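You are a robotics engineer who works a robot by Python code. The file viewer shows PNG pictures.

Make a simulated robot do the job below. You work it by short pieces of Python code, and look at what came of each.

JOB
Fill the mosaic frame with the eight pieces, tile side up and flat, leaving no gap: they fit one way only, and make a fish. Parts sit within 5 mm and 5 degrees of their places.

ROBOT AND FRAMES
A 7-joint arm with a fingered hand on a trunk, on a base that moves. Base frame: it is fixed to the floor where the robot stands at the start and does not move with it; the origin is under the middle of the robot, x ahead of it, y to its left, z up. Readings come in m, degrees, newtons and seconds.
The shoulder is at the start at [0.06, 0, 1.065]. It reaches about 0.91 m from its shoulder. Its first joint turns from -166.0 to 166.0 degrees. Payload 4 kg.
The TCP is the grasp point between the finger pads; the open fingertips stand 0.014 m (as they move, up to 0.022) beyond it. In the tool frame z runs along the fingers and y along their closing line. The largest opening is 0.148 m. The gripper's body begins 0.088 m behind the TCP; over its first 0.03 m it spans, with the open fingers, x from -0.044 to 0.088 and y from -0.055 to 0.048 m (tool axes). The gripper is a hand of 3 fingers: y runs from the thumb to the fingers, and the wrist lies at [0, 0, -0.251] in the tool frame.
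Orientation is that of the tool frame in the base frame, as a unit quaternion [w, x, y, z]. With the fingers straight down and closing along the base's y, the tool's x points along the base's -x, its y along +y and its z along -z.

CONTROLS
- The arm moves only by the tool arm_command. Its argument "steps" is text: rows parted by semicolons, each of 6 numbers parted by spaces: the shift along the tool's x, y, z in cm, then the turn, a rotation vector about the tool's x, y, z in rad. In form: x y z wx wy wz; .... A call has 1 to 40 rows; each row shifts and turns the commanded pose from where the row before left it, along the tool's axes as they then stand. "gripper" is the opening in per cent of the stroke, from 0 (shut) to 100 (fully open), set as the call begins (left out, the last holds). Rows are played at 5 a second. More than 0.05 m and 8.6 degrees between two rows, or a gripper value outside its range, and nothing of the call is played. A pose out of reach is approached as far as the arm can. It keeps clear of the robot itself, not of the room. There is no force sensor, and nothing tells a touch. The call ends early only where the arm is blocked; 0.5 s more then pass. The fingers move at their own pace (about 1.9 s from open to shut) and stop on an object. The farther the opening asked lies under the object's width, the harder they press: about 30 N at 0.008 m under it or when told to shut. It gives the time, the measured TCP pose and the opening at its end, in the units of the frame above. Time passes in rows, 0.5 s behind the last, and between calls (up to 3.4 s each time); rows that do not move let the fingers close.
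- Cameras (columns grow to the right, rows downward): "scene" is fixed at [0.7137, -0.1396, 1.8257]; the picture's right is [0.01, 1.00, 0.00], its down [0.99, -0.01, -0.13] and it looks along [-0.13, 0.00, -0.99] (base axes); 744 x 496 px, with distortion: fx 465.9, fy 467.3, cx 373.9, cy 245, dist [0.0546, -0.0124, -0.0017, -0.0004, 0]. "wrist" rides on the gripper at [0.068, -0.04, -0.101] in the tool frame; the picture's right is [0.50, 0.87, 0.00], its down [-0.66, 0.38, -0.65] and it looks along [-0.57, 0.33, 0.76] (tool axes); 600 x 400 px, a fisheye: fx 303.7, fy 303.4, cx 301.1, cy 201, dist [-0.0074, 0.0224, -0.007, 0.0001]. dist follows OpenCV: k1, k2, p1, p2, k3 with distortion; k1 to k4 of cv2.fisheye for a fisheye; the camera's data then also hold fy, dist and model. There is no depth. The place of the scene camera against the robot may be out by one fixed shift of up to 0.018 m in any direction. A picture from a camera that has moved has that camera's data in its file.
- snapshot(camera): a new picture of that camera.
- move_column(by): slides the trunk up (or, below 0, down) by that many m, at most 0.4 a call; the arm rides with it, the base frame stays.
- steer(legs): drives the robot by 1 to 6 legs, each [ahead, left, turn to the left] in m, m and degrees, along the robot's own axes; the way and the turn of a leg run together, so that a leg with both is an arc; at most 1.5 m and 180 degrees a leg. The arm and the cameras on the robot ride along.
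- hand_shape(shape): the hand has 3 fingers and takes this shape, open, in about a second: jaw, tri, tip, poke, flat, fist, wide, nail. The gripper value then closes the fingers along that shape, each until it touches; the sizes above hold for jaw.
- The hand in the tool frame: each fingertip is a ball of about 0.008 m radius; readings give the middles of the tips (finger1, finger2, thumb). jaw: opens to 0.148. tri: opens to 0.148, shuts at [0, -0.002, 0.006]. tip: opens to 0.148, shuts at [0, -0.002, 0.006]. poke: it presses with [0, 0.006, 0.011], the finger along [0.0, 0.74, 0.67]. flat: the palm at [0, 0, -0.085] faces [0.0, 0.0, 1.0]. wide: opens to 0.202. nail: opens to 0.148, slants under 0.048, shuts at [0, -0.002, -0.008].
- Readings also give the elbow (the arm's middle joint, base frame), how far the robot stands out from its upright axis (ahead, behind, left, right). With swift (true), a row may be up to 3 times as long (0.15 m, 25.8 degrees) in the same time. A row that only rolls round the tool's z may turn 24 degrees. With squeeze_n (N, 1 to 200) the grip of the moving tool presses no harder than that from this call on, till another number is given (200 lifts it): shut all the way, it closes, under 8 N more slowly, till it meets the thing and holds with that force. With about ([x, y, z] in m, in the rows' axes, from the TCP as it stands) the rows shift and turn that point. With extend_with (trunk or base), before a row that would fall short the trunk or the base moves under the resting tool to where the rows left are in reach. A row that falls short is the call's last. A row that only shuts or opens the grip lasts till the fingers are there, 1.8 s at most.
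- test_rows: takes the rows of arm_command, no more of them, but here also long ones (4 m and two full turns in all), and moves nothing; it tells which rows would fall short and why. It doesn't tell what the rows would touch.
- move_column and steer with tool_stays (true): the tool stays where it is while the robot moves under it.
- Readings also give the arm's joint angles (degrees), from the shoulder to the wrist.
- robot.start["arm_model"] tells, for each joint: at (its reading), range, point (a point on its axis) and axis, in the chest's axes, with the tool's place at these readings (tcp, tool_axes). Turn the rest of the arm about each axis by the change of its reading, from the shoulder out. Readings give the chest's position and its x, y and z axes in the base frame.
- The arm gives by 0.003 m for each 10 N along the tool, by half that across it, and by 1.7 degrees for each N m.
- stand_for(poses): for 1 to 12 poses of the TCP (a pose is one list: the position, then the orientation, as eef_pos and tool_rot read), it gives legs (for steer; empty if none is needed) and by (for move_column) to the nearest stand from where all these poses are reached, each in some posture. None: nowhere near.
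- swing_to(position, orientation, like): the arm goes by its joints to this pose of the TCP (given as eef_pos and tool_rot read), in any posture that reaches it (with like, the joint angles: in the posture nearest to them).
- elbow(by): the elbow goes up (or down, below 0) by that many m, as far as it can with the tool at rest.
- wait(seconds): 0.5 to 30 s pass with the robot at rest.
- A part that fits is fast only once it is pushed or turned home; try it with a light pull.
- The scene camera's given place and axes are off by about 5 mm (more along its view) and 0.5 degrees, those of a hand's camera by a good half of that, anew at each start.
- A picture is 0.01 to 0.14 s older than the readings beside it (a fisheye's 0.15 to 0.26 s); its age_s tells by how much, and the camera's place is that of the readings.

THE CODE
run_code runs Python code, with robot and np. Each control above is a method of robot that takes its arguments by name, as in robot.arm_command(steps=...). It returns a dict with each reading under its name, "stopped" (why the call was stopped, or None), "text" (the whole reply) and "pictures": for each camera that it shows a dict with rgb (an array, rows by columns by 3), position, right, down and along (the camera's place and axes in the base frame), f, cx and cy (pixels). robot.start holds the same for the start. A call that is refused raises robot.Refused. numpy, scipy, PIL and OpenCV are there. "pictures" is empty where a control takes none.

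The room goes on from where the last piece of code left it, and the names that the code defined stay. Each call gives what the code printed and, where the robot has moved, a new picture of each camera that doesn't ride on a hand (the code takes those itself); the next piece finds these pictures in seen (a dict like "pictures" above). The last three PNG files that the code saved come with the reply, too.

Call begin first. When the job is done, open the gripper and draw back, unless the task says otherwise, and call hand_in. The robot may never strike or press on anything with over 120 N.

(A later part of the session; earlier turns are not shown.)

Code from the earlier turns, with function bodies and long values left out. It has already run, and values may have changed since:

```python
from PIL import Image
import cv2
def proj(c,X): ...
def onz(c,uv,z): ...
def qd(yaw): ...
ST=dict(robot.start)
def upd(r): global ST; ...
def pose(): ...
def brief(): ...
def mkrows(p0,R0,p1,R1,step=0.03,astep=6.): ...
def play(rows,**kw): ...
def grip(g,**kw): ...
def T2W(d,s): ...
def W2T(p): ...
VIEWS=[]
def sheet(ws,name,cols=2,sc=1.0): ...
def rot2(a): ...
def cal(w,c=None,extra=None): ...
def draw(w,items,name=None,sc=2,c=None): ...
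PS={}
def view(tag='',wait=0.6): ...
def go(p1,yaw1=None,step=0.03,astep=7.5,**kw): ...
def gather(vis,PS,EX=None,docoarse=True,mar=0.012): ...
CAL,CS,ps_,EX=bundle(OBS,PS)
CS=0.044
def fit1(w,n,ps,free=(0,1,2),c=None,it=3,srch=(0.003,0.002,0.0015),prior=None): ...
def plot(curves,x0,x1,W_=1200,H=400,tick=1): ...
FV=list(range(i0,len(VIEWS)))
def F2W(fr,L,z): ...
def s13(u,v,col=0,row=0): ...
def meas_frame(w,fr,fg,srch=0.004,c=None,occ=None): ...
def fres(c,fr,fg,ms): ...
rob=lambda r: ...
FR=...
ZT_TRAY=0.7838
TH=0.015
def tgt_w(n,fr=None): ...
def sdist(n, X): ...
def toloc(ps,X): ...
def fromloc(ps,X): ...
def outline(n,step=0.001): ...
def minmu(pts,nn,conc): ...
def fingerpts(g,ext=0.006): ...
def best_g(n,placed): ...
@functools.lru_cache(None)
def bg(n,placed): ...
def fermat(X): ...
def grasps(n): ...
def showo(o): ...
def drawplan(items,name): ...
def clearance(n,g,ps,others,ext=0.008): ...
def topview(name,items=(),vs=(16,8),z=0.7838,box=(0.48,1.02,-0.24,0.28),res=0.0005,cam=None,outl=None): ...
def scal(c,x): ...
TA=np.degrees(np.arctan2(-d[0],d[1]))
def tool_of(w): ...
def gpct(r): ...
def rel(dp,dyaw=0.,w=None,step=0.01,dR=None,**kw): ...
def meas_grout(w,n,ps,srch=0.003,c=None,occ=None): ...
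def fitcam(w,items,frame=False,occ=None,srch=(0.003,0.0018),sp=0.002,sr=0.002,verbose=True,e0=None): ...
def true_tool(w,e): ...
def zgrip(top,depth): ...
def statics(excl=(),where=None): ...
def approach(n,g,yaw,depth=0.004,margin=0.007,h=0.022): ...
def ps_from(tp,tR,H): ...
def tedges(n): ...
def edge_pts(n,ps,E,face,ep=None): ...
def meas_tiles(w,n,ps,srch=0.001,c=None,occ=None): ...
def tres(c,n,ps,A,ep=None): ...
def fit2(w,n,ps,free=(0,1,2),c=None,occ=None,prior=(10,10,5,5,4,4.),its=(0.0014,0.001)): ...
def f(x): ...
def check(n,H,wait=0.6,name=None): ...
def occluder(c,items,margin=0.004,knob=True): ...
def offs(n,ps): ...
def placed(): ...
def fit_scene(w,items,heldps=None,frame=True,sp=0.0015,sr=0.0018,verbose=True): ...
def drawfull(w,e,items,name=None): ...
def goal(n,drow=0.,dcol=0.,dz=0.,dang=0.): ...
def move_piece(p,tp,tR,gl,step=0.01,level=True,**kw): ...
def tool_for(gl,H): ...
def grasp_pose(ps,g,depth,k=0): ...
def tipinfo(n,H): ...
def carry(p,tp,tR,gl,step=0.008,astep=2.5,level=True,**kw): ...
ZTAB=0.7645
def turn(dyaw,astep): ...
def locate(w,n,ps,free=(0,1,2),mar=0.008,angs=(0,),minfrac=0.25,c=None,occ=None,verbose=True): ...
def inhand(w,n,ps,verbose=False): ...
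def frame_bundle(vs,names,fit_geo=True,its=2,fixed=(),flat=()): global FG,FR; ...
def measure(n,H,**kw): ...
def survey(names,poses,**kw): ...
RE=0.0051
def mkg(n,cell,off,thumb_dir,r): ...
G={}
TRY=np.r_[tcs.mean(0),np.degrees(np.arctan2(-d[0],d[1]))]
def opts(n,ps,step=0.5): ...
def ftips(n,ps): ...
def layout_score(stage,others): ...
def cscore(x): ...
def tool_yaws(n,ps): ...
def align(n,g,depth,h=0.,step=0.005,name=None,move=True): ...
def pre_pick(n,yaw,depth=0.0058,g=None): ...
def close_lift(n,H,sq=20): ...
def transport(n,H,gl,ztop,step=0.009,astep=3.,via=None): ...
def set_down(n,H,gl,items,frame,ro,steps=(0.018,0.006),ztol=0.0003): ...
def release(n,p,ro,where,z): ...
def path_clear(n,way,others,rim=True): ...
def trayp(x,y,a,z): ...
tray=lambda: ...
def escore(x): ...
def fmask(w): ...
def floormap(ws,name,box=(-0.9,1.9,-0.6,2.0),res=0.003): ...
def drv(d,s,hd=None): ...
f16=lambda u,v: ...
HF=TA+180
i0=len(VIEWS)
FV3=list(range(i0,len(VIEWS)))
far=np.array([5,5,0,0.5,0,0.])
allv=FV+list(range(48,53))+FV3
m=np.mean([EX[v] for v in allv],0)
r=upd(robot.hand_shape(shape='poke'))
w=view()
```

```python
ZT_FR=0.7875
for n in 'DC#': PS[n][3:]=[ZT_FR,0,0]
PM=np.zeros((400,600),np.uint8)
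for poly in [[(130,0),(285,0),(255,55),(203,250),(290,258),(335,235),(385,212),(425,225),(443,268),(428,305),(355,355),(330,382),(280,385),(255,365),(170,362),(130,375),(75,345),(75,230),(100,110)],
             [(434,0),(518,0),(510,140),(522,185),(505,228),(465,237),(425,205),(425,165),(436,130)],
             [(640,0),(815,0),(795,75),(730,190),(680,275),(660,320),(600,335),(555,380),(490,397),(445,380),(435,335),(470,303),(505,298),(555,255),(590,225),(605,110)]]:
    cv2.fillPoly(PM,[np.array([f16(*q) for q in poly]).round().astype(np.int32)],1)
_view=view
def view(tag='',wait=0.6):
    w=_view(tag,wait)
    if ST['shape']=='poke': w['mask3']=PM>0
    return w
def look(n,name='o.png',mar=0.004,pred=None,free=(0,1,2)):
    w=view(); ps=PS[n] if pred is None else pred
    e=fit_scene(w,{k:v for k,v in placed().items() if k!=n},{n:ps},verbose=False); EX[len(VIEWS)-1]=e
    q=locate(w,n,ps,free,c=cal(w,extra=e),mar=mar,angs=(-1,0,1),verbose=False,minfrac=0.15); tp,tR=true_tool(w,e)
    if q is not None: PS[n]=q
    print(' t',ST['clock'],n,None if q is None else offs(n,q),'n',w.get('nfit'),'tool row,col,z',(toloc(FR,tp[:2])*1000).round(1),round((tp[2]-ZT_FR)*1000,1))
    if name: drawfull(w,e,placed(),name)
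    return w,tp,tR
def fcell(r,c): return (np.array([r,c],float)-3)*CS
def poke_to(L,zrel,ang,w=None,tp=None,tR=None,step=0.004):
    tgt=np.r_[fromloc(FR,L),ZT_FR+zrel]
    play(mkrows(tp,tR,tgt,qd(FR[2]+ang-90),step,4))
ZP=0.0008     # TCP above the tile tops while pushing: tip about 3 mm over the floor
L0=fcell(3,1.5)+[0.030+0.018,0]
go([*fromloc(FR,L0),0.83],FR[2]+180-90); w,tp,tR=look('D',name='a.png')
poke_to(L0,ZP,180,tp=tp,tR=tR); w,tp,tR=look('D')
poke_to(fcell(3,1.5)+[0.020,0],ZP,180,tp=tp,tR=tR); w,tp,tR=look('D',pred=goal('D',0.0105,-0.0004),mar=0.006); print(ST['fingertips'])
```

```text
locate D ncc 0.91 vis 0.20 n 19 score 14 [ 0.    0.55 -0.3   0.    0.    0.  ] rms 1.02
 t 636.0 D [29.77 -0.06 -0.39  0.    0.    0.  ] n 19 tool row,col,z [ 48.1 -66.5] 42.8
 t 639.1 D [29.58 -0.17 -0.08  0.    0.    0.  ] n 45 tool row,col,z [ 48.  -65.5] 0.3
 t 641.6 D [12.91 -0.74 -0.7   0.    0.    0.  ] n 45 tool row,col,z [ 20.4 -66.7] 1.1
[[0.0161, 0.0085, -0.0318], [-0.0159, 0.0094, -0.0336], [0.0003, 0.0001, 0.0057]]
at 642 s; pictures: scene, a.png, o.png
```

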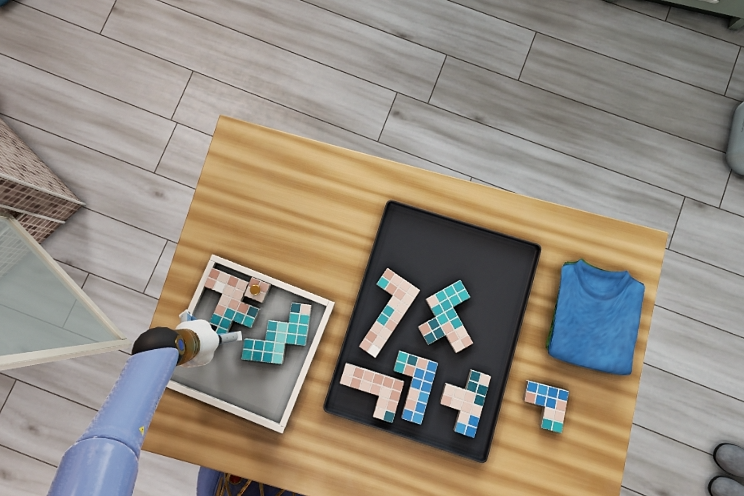

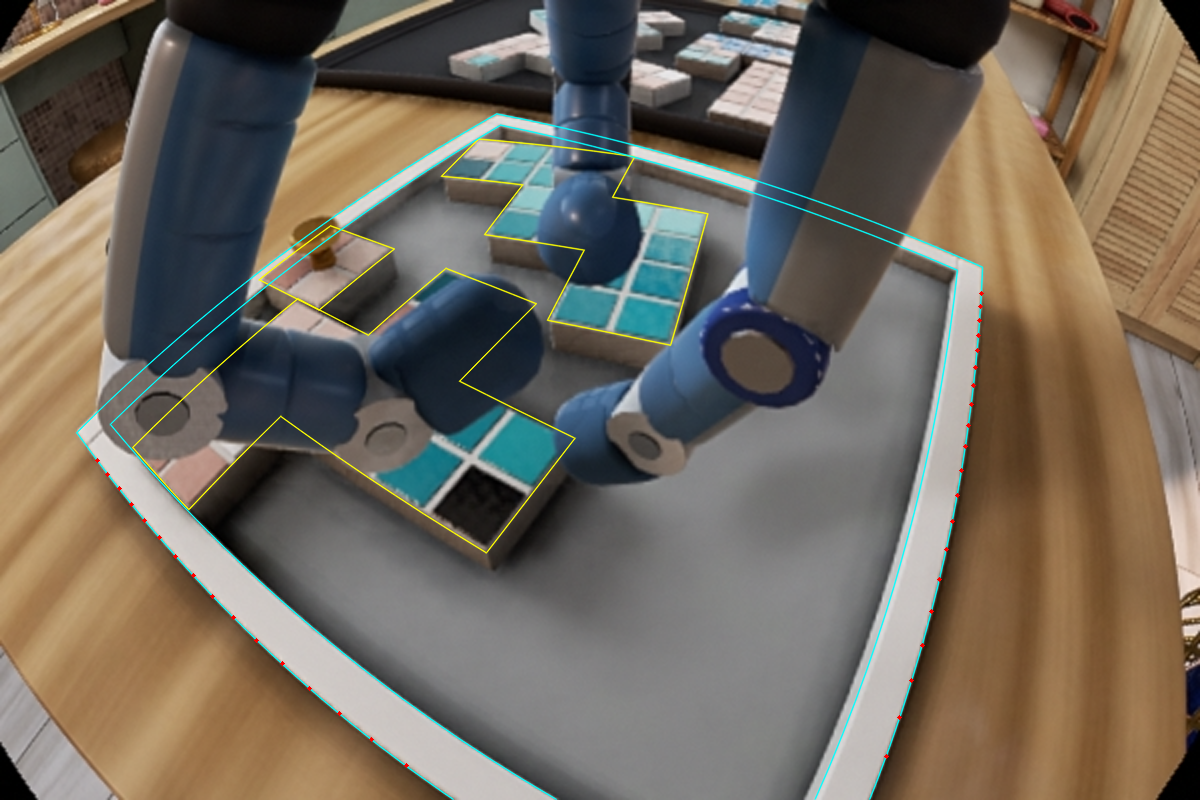

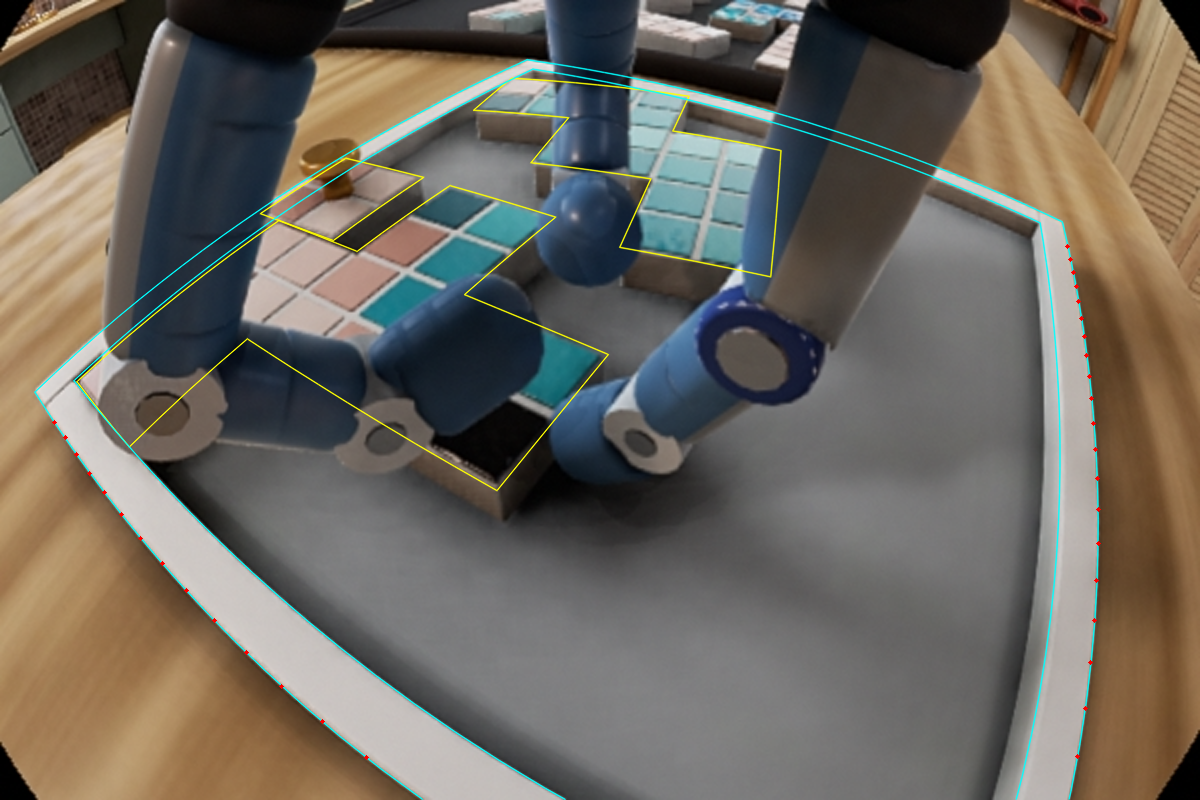

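```python
for x in (0.0105,0.008,0.007,0.006):
    poke_to(fcell(3,1.5)+[x,0],ZP,180,tp=tp,tR=tR,step=0.003); pr=PS['D'].copy(); pr[:2]=goal('D',max(x-0.0075,-0.0008),offs('D',pr)[1]/1000)[:2]
    w,tp,tR=look('D',pred=pr); print(ST['fingertips'][2])
    if toloc(FR,tp[:2])[0]*1000-offs('D',PS['D'])[0]<6.8: break
poke_to(fcell(3,1.5)+[0.013,0],0.002,180,tp=tp,tR=tR); rel([0,0,0.06],step=0.012)
upd(robot.hand_shape(shape='jaw'))
go([*fromloc(FR,[0.0,-0.03]),0.86],128); w,tp,tR=look('D'); w,tp,tR=look('#',name=None) if False else (w,tp,tR)
print(tool_yaws('C',PS['C']))
```

```text
t 643.3 D [ 3.71 -1.02  0.11  0.    0.    0.  ] n 41 tool row,col,z [ 10.2 -65.2] 0.4
[0.0003, 0.0001, 0.0057]
 t 648.9 D [ 3.06 -0.68  0.1   0.    0.    0.  ] n 112 tool row,col,z [ -0.7 -32.2] 71.8
[np.float64(127.34182587805003), np.float64(-112.65817412194997), np.float64(7.341825878050031)]
at 649 s; pictures: scene, o.png
```

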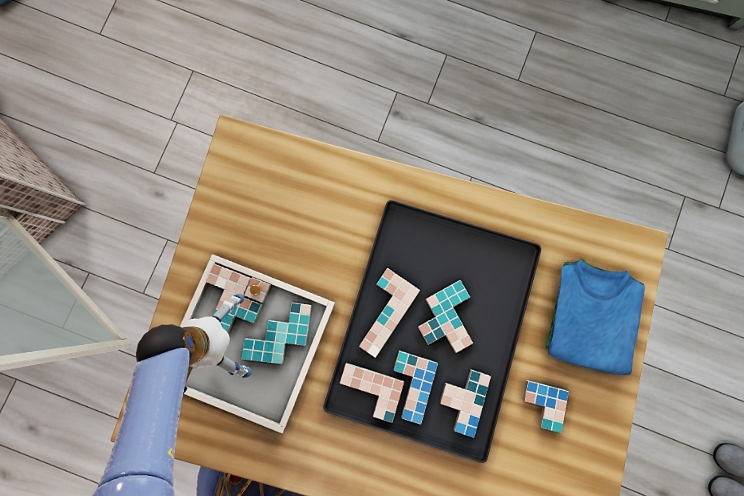

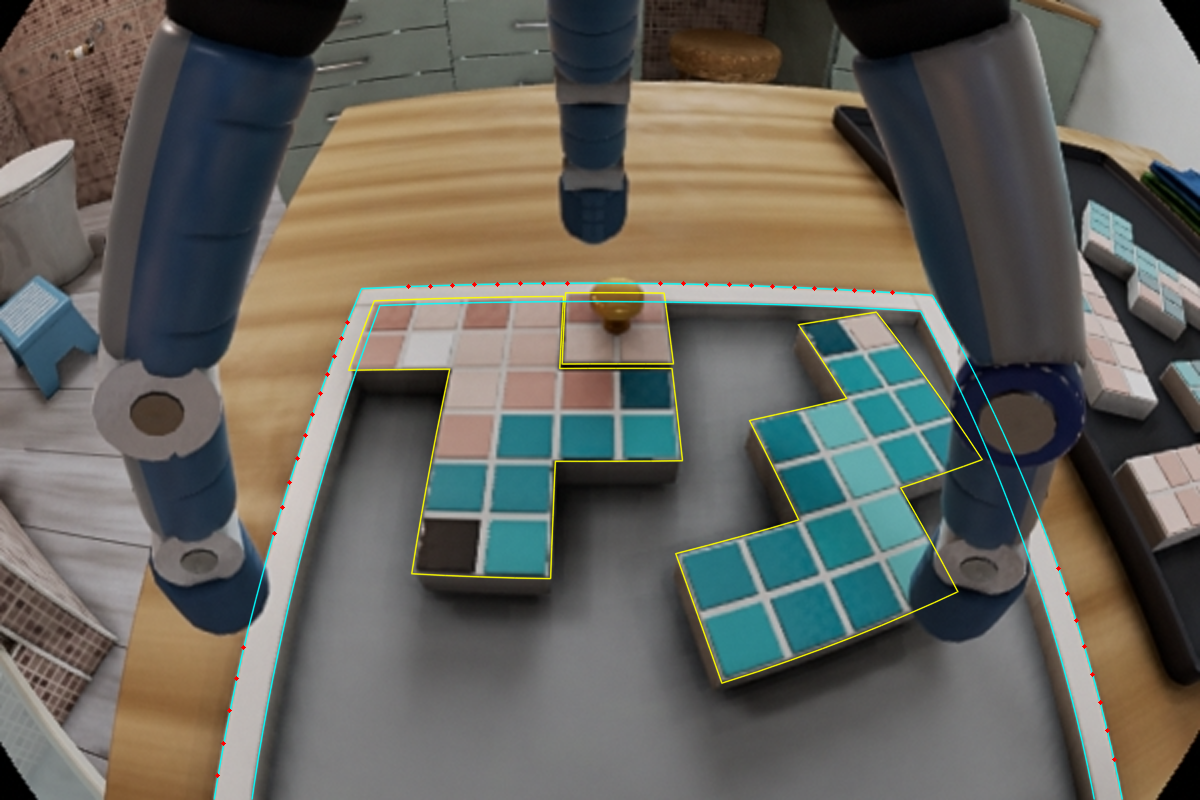

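```python
def poke_start(n,L,ang,back=0.006,ztop=0.83):
    d=rot2(ang)@[1,0]; L0=np.array(L)-d*(0.0075+back)
    p0=pose()[0]
    if p0[2]<0.845 and ST['shape']!='poke': go([p0[0],p0[1],0.85])
    if ST['shape']!='poke': upd(robot.hand_shape(shape='poke'))
    go([*fromloc(FR,L0),0.85],FR[2]+ang-90); go([*fromloc(FR,L0),ZT_FR+0.02],step=0.015); w,tp,tR=look(n,name=None)
    poke_to(L0,ZP,ang,tp=tp,tR=tR); return look(n)
def poke_end(L,ang,tp,tR,jaw=True):
    d=rot2(ang)@[1,0]; poke_to(toloc(FR,tp[:2])-d*0.005,0.002,ang,tp=tp,tR=tR); rel([0,0,0.06],step=0.012)
    if jaw: upd(robot.hand_shape(shape='jaw'))
w,tp,tR=poke_start('D',fcell(3,1.5)+[0.003,0],180)
for x in (0.0075,0.0062,0.0052):
    poke_to(fcell(3,1.5)+[x,0],ZP,180,tp=tp,tR=tR,step=0.003); pr=PS['D'].copy(); pr[:2]=goal('D',max(x-0.0075,-0.0005),offs('D',pr)[1]/1000)[:2]
    w,tp,tR=look('D',pred=pr); print(ST['fingertips'][2])
poke_end(None,180,tp,tR)
go([*fromloc(FR,[-0.02,-0.03]),0.85],128); w,tp,tR=look('D')
frame_bundle([len(VIEWS)-1],['#','D','C'],fit_geo=False,flat=('D','C'))
```

```text
t 654.2 D [ 2.66 -0.6   0.03  0.    0.    0.  ] n 29 tool row,col,z [ 17.  -66.2] 21.3
 t 656.3 D [ 2.71 -0.44  0.06  0.    0.    0.  ] n 42 tool row,col,z [ 16.6 -66.1] 0.6
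 t 658.2 D [ 0.96 -0.74  0.28  0.    0.    0.  ] n 42 tool row,col,z [  7.3 -66.1] 0.5
[0.0008, -0.0001, 0.0054]
 t 659.4 D [-0.05 -0.67  0.24  0.    0.    0.  ] n 43 tool row,col,z [  6.8 -66.4] 0.7
[0.0008, -0.0001, 0.0054]
 t 660.5 D [-0.11 -0.6   0.18  0.    0.    0.  ] n 37 tool row,col,z [  5.7 -66. ] 0.5
[0.0008, -0.0001, 0.0054]
 t 666.5 D [-0.54 -0.57  0.23  0.    0.    0.  ] n 116 tool row,col,z [-20.2 -31.6] 63.0
FR [  0.7952  -0.401  -21.7658] {'hi': 0.1324, 'ho': 0.1458, 'zw': 0.7815} rms 0.70 [40]
  # n 9 off [ 0.33  0.11  0.09 -0.1   0.   -0.  ]
  D n 114 off [-0.77 -0.53  0.25 -0.08  0.01  0.  ]
  C n 120 off [-23.48  76.94  14.17  -0.12  -0.     0.  ]
at 667 s; pictures: scene, o.png
```

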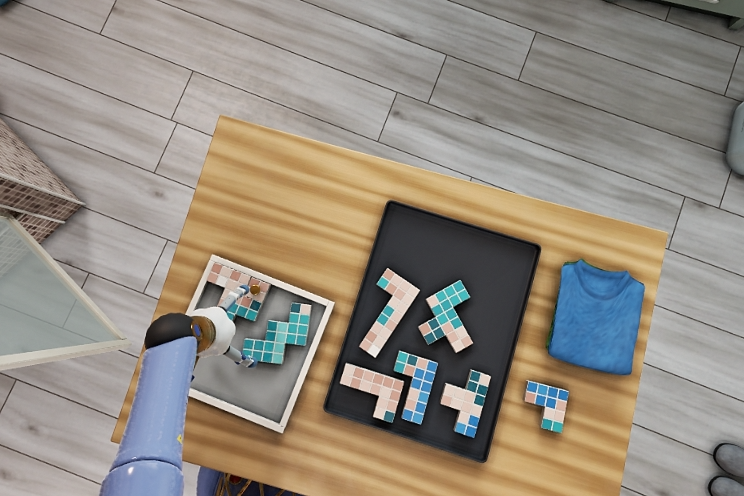

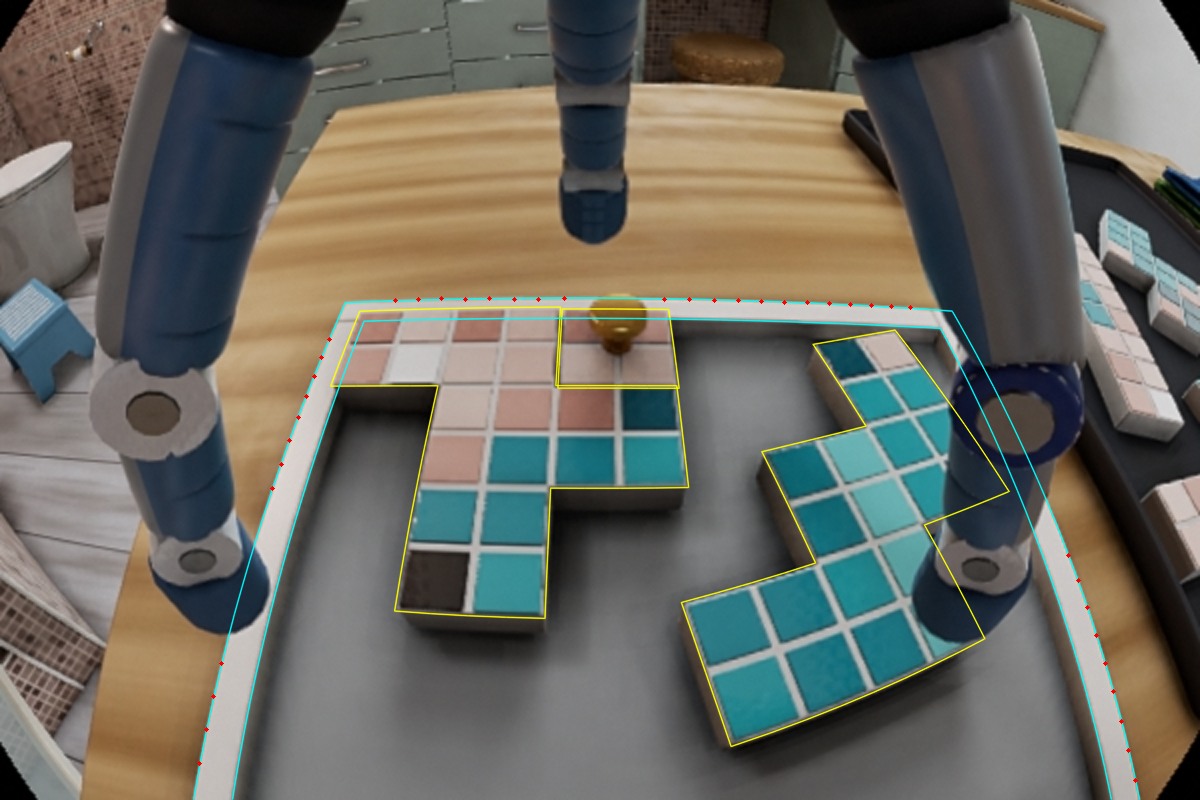

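```python
PS['#']=np.r_[goal('#',0.00045,0.00007,0,0.15)]
for n in 'DC': PS[n][3:]=[ZT_FR,0,0]
H=pre_pick('C',127.3); print(H[0])
assert abs(H[0][2]+0.0011)<0.0009
H,w,p=close_lift('C',H)
def settle(n,H):
    op=ST['opening']; grip((op-0.0055)/0.148*100,squeeze_n=200); return check(n,H,wait=2)
gl=goal('C',0.040,0.0015)
way=[np.r_[p[:4],0,0],np.r_[goal('C',0.02,0.06,0,8)[:3],p[3],0,0],np.r_[goal('C',0.041,0.02,0,0)[:3],p[3],0,0]]
for q in way: q[2]=(q[2]+180)%360-180
def path_frame(n,way,others):
    out=[]
    for a,b in zip(way[:-1],way[1:]):
        m=1
        for s in np.linspace(0,1,15):
            X=opts(n,a+(b-a)*s); m=min([m,(0.1325-np.abs(toloc(FR,X))).min()]+[sdist(k,toloc(others[k],X))[0].min() for k in others])
        out.append(round(float(m),4))
    return out
pc=path_frame('C',way,placed()); print(pc); assert min(pc)>0.005
for q in way[1:]:
    carry(p,*tool_of(w),q,step=0.006,level=False); H,w,p=check('C',H)
H,w,p,tp,tR=measure('C',H,name='o.png')
```

```text
locate C ncc 0.79 vis 0.93 n 135 score 105 [ 0.23  0.58 -0.05 -0.67  0.    0.  ] rms 0.87
  corr [-0.2  0.8 -6.3] [0.04 0.17 0.27]
 locate C ncc 0.77 vis 0.94 n 135 score 104 [ 0.57 -0.01 -0.07  0.16  0.    0.  ] rms 0.89
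  corr [0.5 0.  0.2] [ 0.07  0.3  -0.26]
 locate C ncc 0.77 vis 0.94 n 136 score 104 [ 0.57 -0.   -0.06  0.12  0.    0.  ] rms 0.91
  corr [  0.5   0.  -16.8] [ 0.07  0.3  -0.25]
 locate C ncc 0.73 vis 0.96 n 130 score 103 [-0.62  0.74  0.08 -0.29  0.    0.  ] rms 0.83
  corr [0.5 0.3 0.1] [ 0.07 -0.29 -0.26]
[[0.037, 0.0214, 0.0072], [-0.0368, 0.0212, 0.005], [0.0, -0.0409, 0.0059]]
[ 0.00005771 -0.01089895 -0.00124958]
 t 677.5 in hand [ -0.1 -10.   -2. ] slip [-0.14  0.89 -0.74] [ 0.07 -0.06  0.29] tilt [-0.    0.08] z 0.7886 open 0.0515
  tips: cells [[1.3, 2.11], [2.11, 1.3], [0.87, 0.87]] under top [7.7 6.5 6.7] from face [5.3 5.7 6.2] r [29.1 29.7 36.5]
 t 679.2 in hand [ -0.1 -10.   -2. ] slip [ 0.   -0.01  0.01] [-0.08  0.11 -0.02] tilt [-0.07  0.  ] z 0.7921 open 0.0515
 t 683.2 in hand [ -0.1 -10.   -2. ] slip [-0.01 -0.    0.01] [ 0.02 -0.04 -0.  ] tilt [-0.09  0.03] z 0.7920 open 0.0515
  tips: cells [[1.3, 2.11], [2.11, 1.3], [0.88, 0.87]] under top [7.6 6.5 6.7] from face [5.4 5.7 6.2] r [29.1 29.7 36.5]
[0.0082, 0.0209]
 t 685.8 in hand [ -0.1 -10.   -1.9] slip [-0.04  0.    0.06] [-0.06  0.03  0.  ] tilt [ 0.01 -0.01] z 0.7915 open 0.0515
 t 688.4 in hand [ -0.2 -10.2  -2. ] slip [-0.11 -0.19 -0.13] [ 0.48 -0.06 -0.33] tilt [-0.39  0.39] z 0.7923 open 0.0517
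 scene {'D': 52, '#': 8} frame 20 e [ 0.6  0.3  0.   0.2 -0.5 -0.1] rms 0.88 sd [0.23 0.22 0.15]
 t 689.0 C off [40.77 19.42 -0.47  5.   -0.39  0.4 ] slip [ 0. -0. -0.] [ 0. -0.  0.]
at 689 s; pictures: scene, o.png
```

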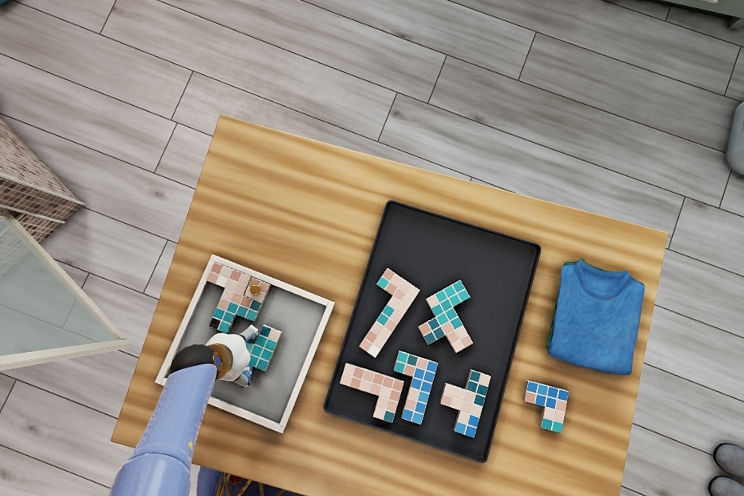

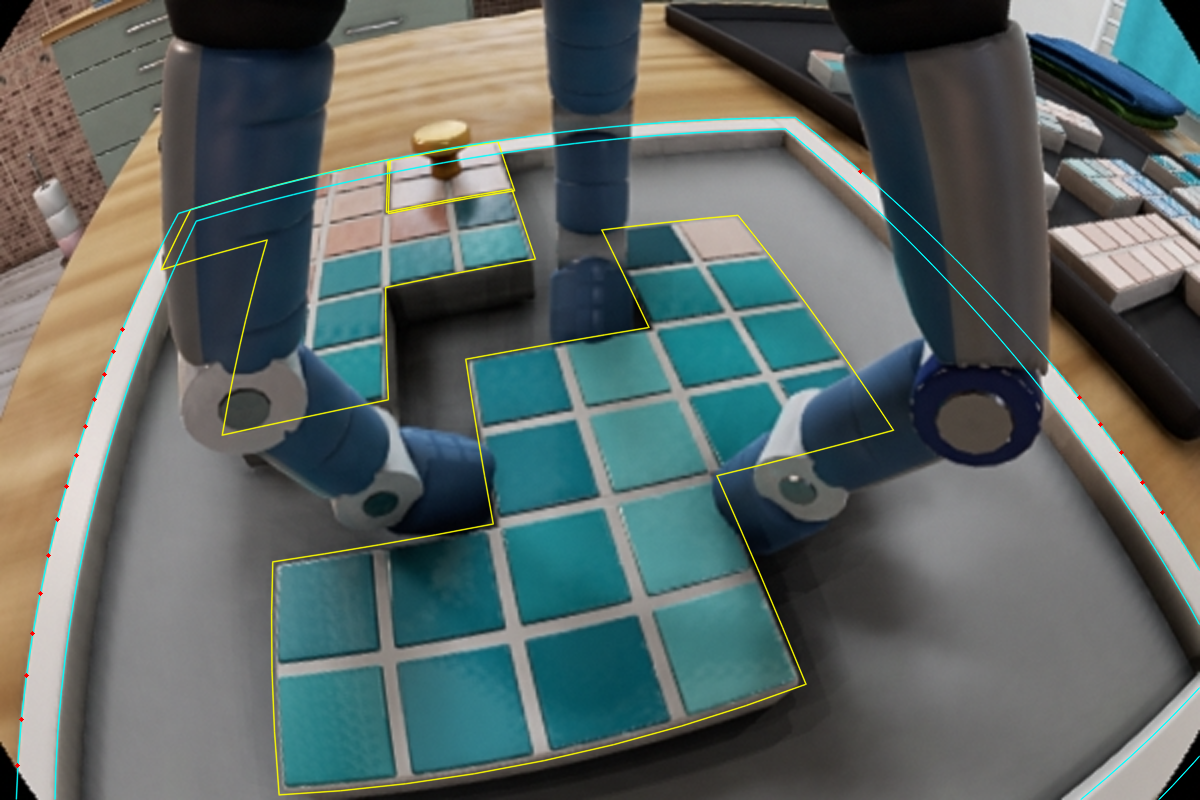

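```python
for gl in (goal('C',0.039,0.004,0.002),goal('C',0.039,0.0006,0.0003)):
    carry(p,tp,tR,gl,step=0.004,level=False); H,w,p,tp,tR=measure('C',H)
release('C',p,0.0425,'frame',ZT_FR); w,tp,tR=look('C',name=None)
go([*T2W(0.53,0.12),0.87],110); w=view(); e=fit_scene(w,{n:PS[n] for n in 'BGH'},frame=False)
for n in 'FAGBH':
    q=locate(w,n,PS[n],c=cal(w,extra=e),angs=(-1,0,1))
    if q is not None and w['nfit']>30: PS[n]=q
gF2=mkg('F',(1,1.17),(RE-0.0385,0),0,0.045)
X=fromloc(PS['F'],gF2['c']+gF2['D']*0.045); print({m:(sdist(m,toloc(PS[m],X))[0]*1000).round(1) for m in 'AG'},toloc(TRY,X).round(3),gF2['yaw']+PS['F'][2]); brief()
c=cal(w,extra=e); im=np.ascontiguousarray(np.rot90(draw(w,[(n,PS[n],(255,255,0)) for n in 'FAGBH'],c=c),2))
for x in X: cv2.polylines(im,[np.round((proj(c,np.c_[x+0.008*np.c_[np.cos(np.arange(0,6.3,.3)),np.sin(np.arange(0,6.3,.3))],np.full(21,ZT_TRAY)])+.5)*2-.5).astype(np.int32)],True,(255,0,0),2)
Image.fromarray(np.rot90(im,2)).save('o.png')
```

```text
scene {'D': 50, '#': 5} frame 16 e [ 0.2  0.2 -0.1  0.3 -0.6 -0.2] rms 0.81 sd [0.23 0.22 0.14]
 t 690.8 C off [39.33  4.81  0.16  1.94 -0.35  0.45] slip [ 0.1  0.  -0. ] [-0.   0.   0.2]
 scene {'D': 60, '#': 7} frame 15 e [-0.5  0.7 -0.7 -0.2 -0.3  0.9] rms 0.81 sd [0.21 0.21 0.13]
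 t 692.0 C off [38.58  0.51  0.16  0.39 -0.25  0.39] slip [ 0.  0. -0.] [-0.1  0.   0. ]
 t 696.6 C [38.61  0.54  0.11  0.    0.    0.  ] n 135 tool row,col,z [ 18.5 -20.8] 40.2
 scene {'B': 9, 'G': 68, 'H': 4} frame 0 e [ 1.4 -0.9 -1.  -0.7  0.6  1.3] rms 0.72 sd [0.41 0.4  0.46]
 locate F ncc 0.78 vis 0.82 n 81 score 55 [-0.79 -0.06 -0.34  0.    0.    0.  ] rms 0.77
 locate A ncc 0.48 vis 1.00 n 38 score 29 [-0.78 -0.98 -0.19  0.    0.    0.  ] rms 0.68
 locate G ncc 0.82 vis 0.79 n 70 score 56 [ 0.05 -0.    0.09  0.    0.    0.  ] rms 0.64
 locate B failed 0.7950746480087727 0.38057861570247936
 locate H failed 0.8460942935136215 0.6500517820247934
F c [-22.4 -25.5] rr [31.5 31.5 38.6] open gap [12.6 12.6 12.3]
{'A': array([30.2, 37.1, 85.4]), 'G': array([90.6, 12.9, 87.3])} [[ 0.117 -0.152]
 [ 0.118 -0.074]
 [ 0.185 -0.114]] 72.10712487931686
t 699.8 p [ 0.9276 -0.1322  0.8708] yaw 110.11 z-axis [ 0.004 -0.001 -1.   ] open 0.0695 J [40.3, 44.7, 20.5, 102.5, -24.3, 37.3, -41.6] base [1.3408, -0.451, 164.0] chest [1.3411, -0.4538, 1.1441]
at 700 s; pictures: scene, o.png
```

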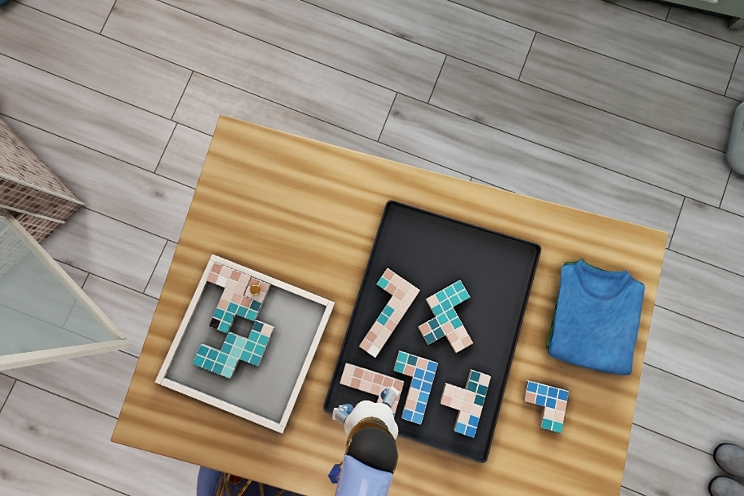

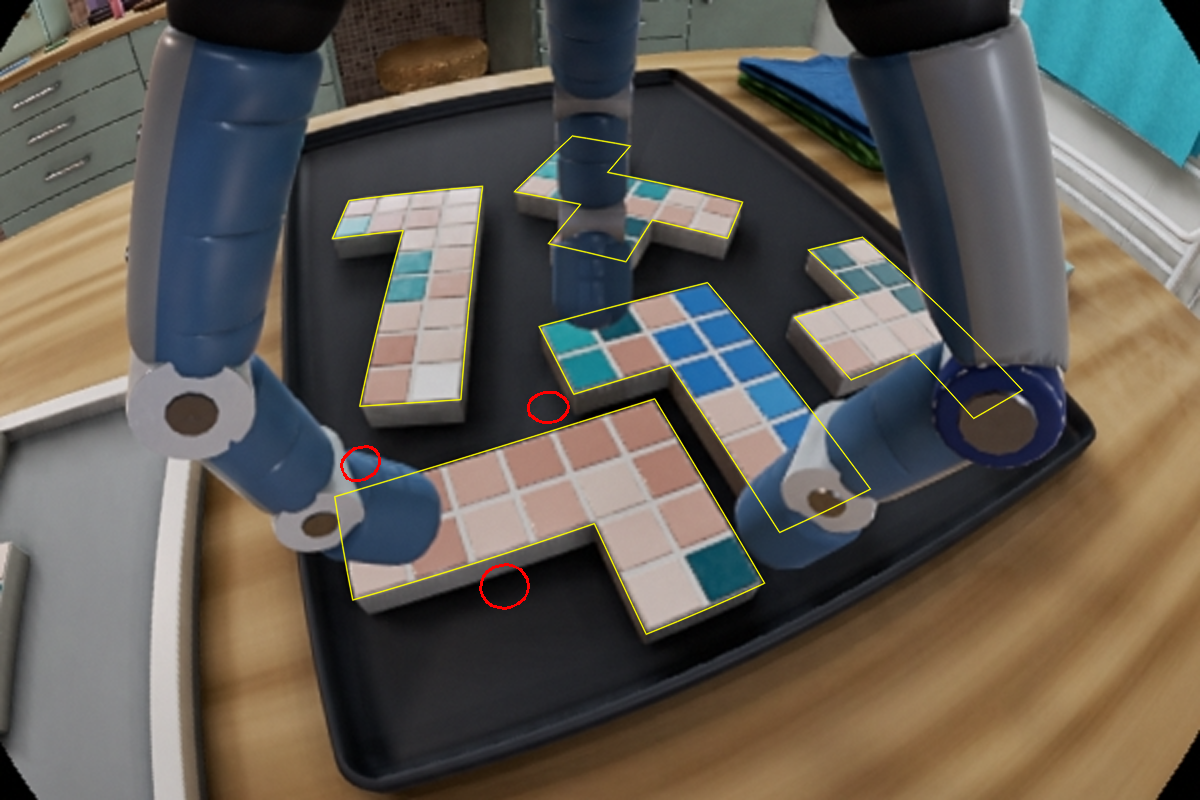

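```python
gF2=mkg('F',(1,1.15),(RE-0.0385,0),0,0.045)
H=pre_pick('F',72.1,depth=0.0063,g=gF2); print(H[0]); import shutil; shutil.copy('o.png','a.png')
assert abs(H[0][2]+0.0016)<0.0009
H,w,p=close_lift('F',H)
```

```text
F c [-22.4 -26.4] rr [31.5 31.5 38.6] open gap [12.6 12.6 12.3]
 locate F ncc 0.44 vis 0.89 n 76 score 51 [1.03 0.98 0.37 0.51 0.   0.  ] rms 0.77
  corr [ 1.1  1.5 -4.9] [-0.03 -0.1   0.54]
 locate F ncc 0.48 vis 0.90 n 79 score 56 [ 1.   -0.18  0.31  3.05  0.    0.  ] rms 0.65
  corr [-0.1  0.5  0.3] [-0.07 -0.    0.07]
 locate F ncc 0.49 vis 0.90 n 80 score 56 [ 1.09 -0.18  0.31  3.04  0.    0.  ] rms 0.66
  corr [ -0.1   0.5 -16.7] [-0.07  0.    0.07]
 locate F ncc 0.41 vis 0.90 n 72 score 44 [-0.25 -0.13  0.47  0.59  0.    0.  ] rms 0.86
  corr [ 0.2 -0.2  0.2] [ 0.02 -0.07 -0.34]
[[0.0379, 0.0212, 0.005], [-0.0386, 0.0217, 0.0063], [0.0002, -0.0435, 0.0067]]
[-0.02609993 -0.02282216 -0.00187092]
 t 710.7 in hand [-25.1 -26.2  -3.4] slip [ 1.01 -3.42 -1.51] [-0.44  0.72  1.19] tilt [-0.26  0.72] z 0.7860 open 0.0502
  tips: cells [[-0.1, 0.88], [-0.13, 1.5], [1.07, 1.17]] under top [5.8 6.5 9.4] from face [5.1 6.5 3.6] r [17.3 18.3 40.4]
 t 712.5 in hand [-25.1 -26.8  -2.8] slip [-0.06 -0.59  0.54] [-0.61  0.7  -0.43] tilt [-0.56  1.67] z 0.7900 open 0.0501
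 t 716.5 in hand [-25.1 -27.   -2.8] slip [ 0.01 -0.17  0.05] [-0.35 -0.65 -0.12] tilt [-1.08  1.15] z 0.7900 open 0.0501
 t 720.5 in hand [-25.1 -27.   -2.8] slip [ 0.    0.   -0.01] [-0.02 -0.03  0.01] tilt [-1.11  1.13] z 0.7900 open 0.0501
  tips: cells [[-0.11, 0.9], [-0.13, 1.51], [1.08, 1.18]] under top [6.2 6.3 9.8] from face [5.6 6.3 4.2] r [16.6 18.3 41.5]
at 721 s; pictures: scene, a.png, o.png
```

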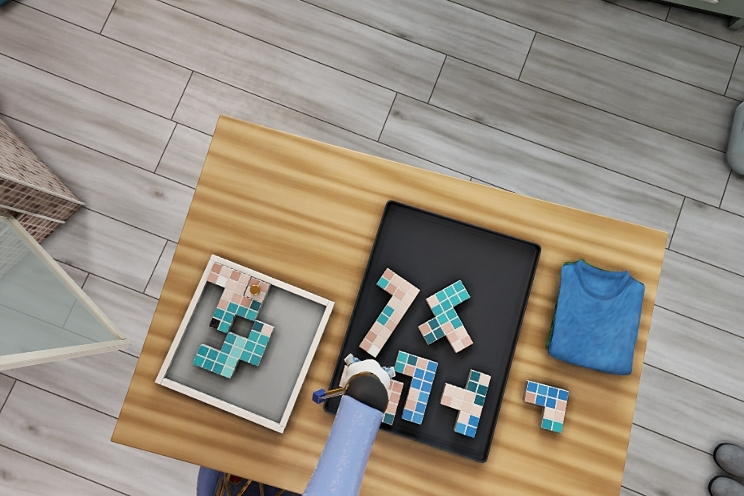

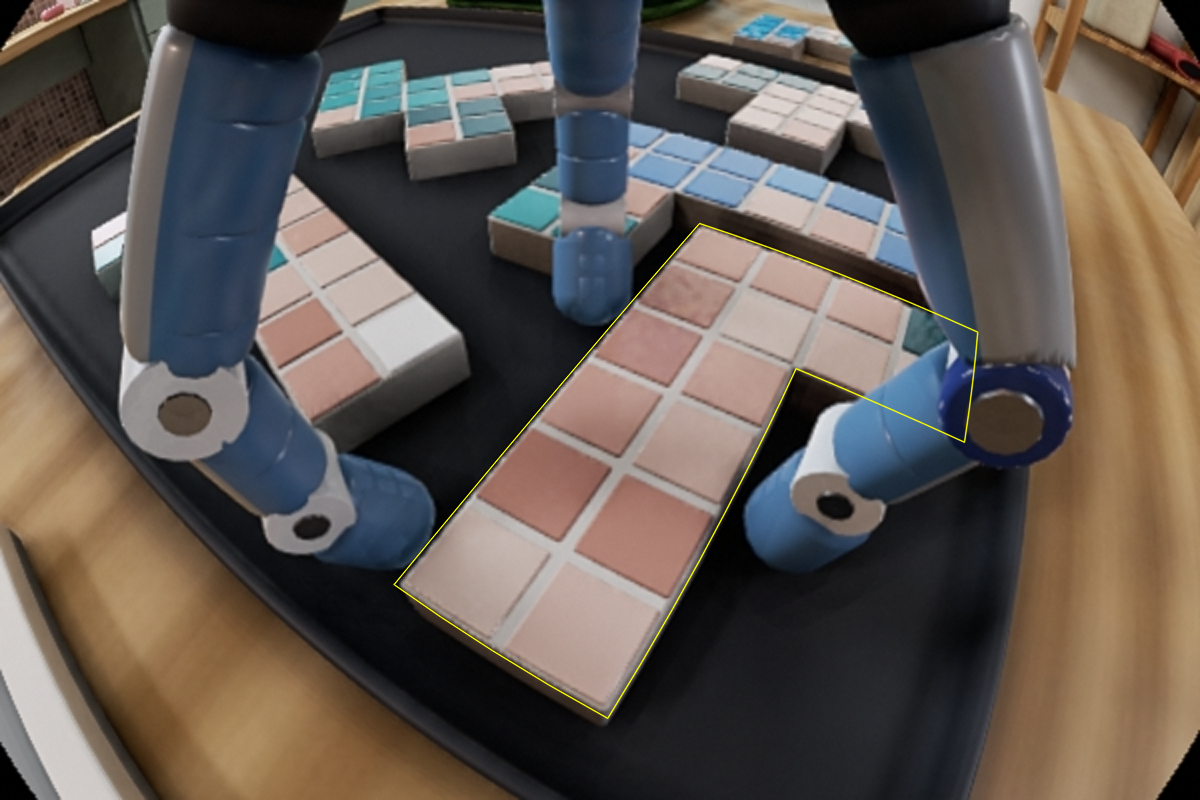

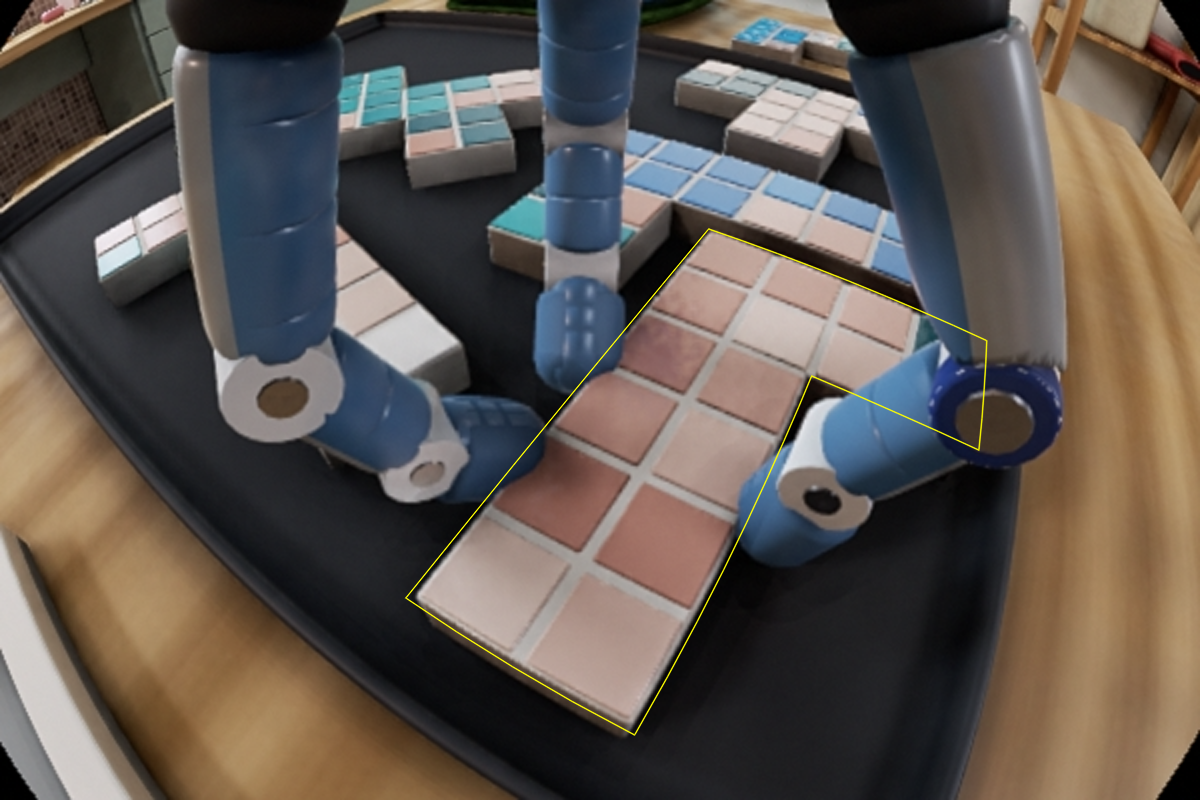

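```python
rel([0,0,0.021],step=0.004); H,w,p=check('F',H)
glF=np.r_[T2W(0.655,0.10),p[2],p[3],0,0]
carry(p,*tool_of(w),glF,step=0.007,level=False); H,w,p=check('F',H,name='a.png'); brief()
for dz in (0.010,0.003,0.0008):
    g2=glF.copy(); g2[3]=ZTAB+TH+dz; carry(p,*tool_of(w),g2,step=0.004,level=False); H,w,p=check('F',H)
release('F',p,0.046,'table',ZTAB+TH)
w=view(); PS['F']=locate(w,'F',PS['F'],(0,1,2,3),angs=(-3,-1.5,0,1.5,3)); draw(w,[('F',PS['F'],(255,255,0))],'o.png')
```

```text
t 722.7 in hand [-25.1 -27.   -2.7] slip [ 0.01 -0.02  0.06] [-0.22 -0.02  0.02] tilt [-1.43  0.72] z 0.8104 open 0.0501
 t 727.9 in hand [-25.2 -27.1  -2.4] slip [-0.1  -0.08  0.36] [-0.26  0.06 -0.16] tilt [-1.6   0.91] z 0.8119 open 0.0502
t 727.9 p [ 1.0083 -0.2007  0.8095] yaw 72.91 z-axis [ 0.008 -0.001 -1.   ] open 0.0502 J [29.6, 42.9, 5.6, 124.0, -16.5, 14.1, -8.2] base [1.3408, -0.451, 164.0] chest [1.3411, -0.4538, 1.1441]
 t 730.0 in hand [-25.2 -27.1  -2.4] slip [ 0.03 -0.02 -0.  ] [-0.08  0.05  0.  ] tilt [-1.74  1.06] z 0.7895 open 0.0502
 t 731.3 in hand [-25.2 -27.1  -2.4] slip [-0.    0.04 -0.02] [ 0.14 -0.02  0.04] tilt [-1.55  0.93] z 0.7825 open 0.0502
 t 732.4 in hand [-25.1 -26.9  -3. ] slip [ 0.1   0.16 -0.62] [ 0.94 -0.34  0.15] tilt [-0.84  0.19] z 0.7806 open 0.0499
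 locate F ncc 0.55 vis 0.84 n 75 score 53 [ 0.52  2.05 -0.34  0.24  0.    0.  ] rms 0.78
at 737 s; pictures: scene, a.png, o.png
```

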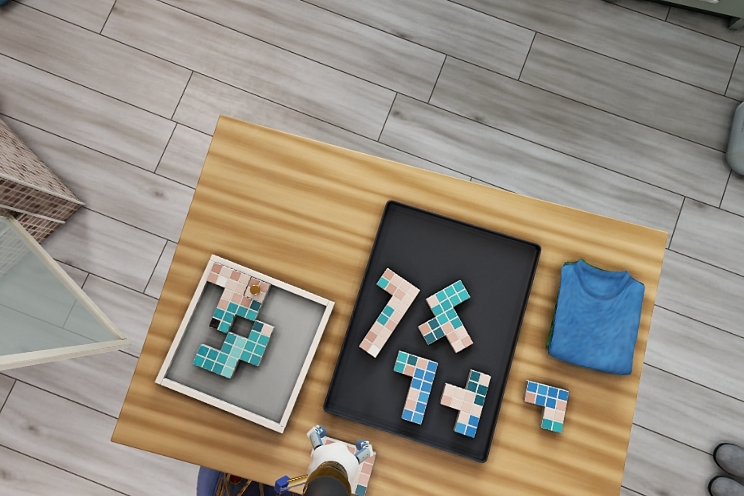

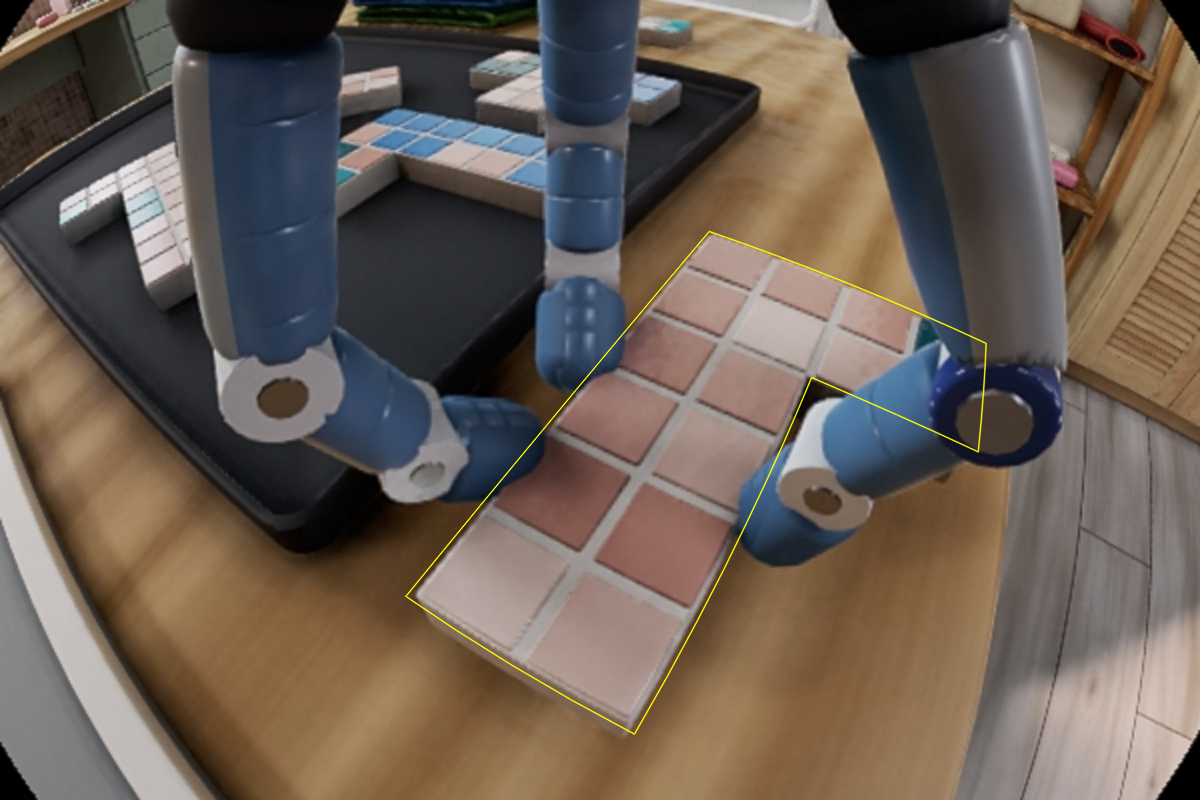

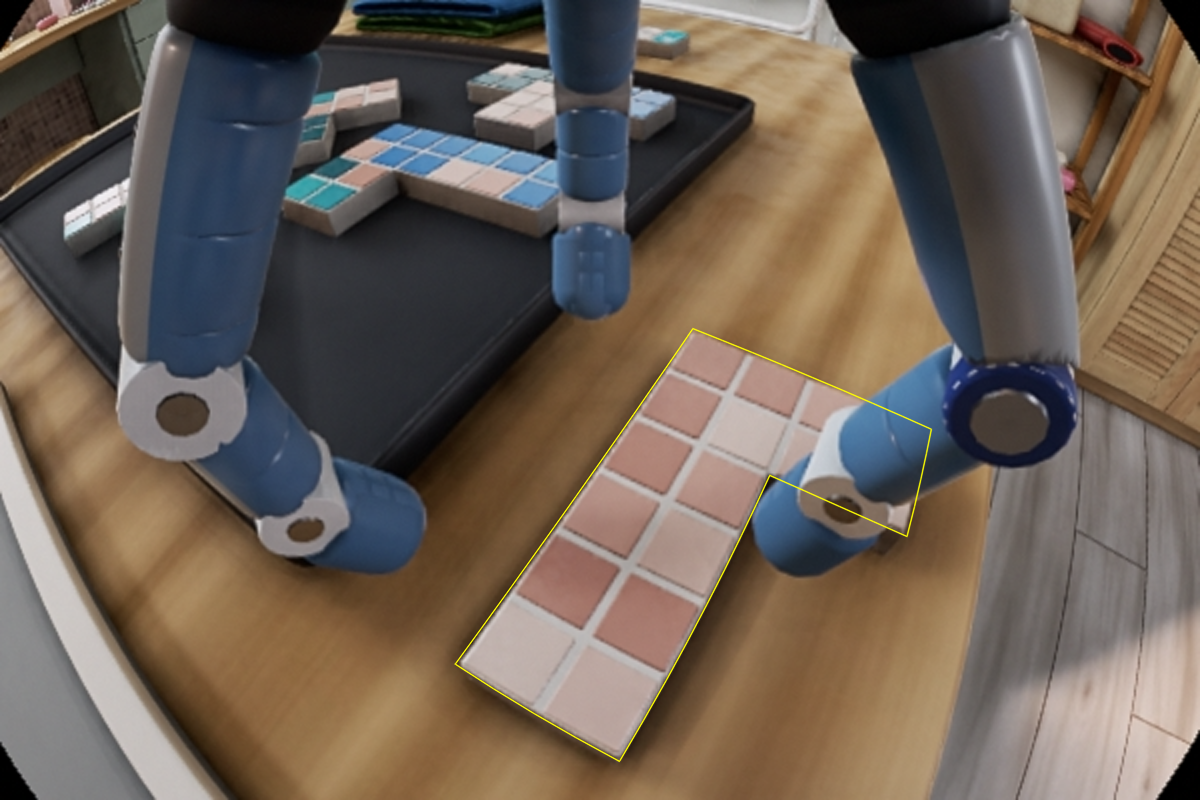

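```python
G['F']=mkg('F',(1,1.68),(RE-0.0395,0),0,0.046)
H=pre_pick('F',72.1,depth=0.0062); print(H[0])
assert abs(H[0][2]+0.0015)<0.0009
H,w,p=close_lift('F',H,sq=14)
```

```text
F c [-23.4  -3.1] rr [29.5 29.5 39.6] open gap [14.1 14.1 12.3]
 locate F ncc 0.55 vis 0.83 n 75 score 53 [ 0.03 -1.63  0.11  0.29  0.    0.  ] rms 0.75
  corr [ 1.2  1.1 -6.4] [0.13 0.05 1.22]
 locate F ncc 0.59 vis 0.84 n 75 score 54 [ 0.87  1.07 -0.03  0.22  0.    0.  ] rms 0.68
  corr [ 0.1 -0.4  0.4] [ 0.16  0.1  -0.01]
 locate F ncc 0.59 vis 0.83 n 75 score 53 [ 0.87  1.06 -0.03  0.19  0.    0.  ] rms 0.69
  corr [  0.1  -0.4 -16.6] [ 0.16  0.11 -0.  ]
 locate F ncc 0.50 vis 0.87 n 69 score 46 [ 0.61 -1.14  0.14  0.34  0.    0.  ] rms 0.74
  corr [ 0.4 -0.  -0.1] [ 0.12 -0.05  0.03]
[[0.0402, 0.023, 0.006], [-0.04, 0.0229, 0.0063], [-0.0004, -0.0464, 0.0065]]
[-0.0031903  -0.02377475 -0.00136652]
 t 748.6 in hand [  0.3 -30.9  -1.6] slip [ 3.49 -7.16 -0.19] [-0.64  0.31  3.65] tilt [-0.53  0.47] z 0.7804 open 0.0527
  tips: cells [[-0.34, 1.18], [-0.1, 1.98], [1.16, 1.73]] under top [7.9 9.7 7.4] from face [15.8  5.1  7.7] r [32.3 10.2 48.9]
 locate F ncc 0.24 vis 0.82 n 24 score 9 [-0.78  0.35  0.39 -1.68  1.29  1.23] rms 0.94
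 t 750.4 in hand [  0.2 -30.1   0.1] slip [-0.1   0.84  1.69] [0.98 1.48 0.4 ] tilt [1.25 2.08] z 0.7818 open 0.045
 t 754.4 in hand [  3.1 -30.8  -2.6] slip [ 2.88 -0.73 -2.77] [-2.17  1.87 10.25] tilt [-0.65  4.22] z 0.7846 open 0.0454
 t 758.4 in hand [  3.  -31.2  -2.7] slip [-0.05 -0.37 -0.03] [-0.05  0.03 -0.33] tilt [-0.69  4.25] z 0.7846 open 0.0454
 t 762.4 in hand [  3.  -32.3  -2.4] slip [-0.04 -1.07  0.29] [ 0.68  0.2  -0.73] tilt [-0.01  4.37] z 0.7844 open 0.046
 t 766.4 in hand [  3.  -32.2  -2.4] slip [-0.03  0.09 -0.  ] [-0.04  0.02  0.  ] tilt [-0.05  4.39] z 0.7844 open 0.046
  tips: cells [[-0.13, 1.71], [-0.1, 1.99], [1.12, 1.74]] under top [5.7 9.4 7.3] from face [6.5 5.2 5.9] r [14.6  7.4 47.6]
at 766 s; pictures: scene, o.png
```

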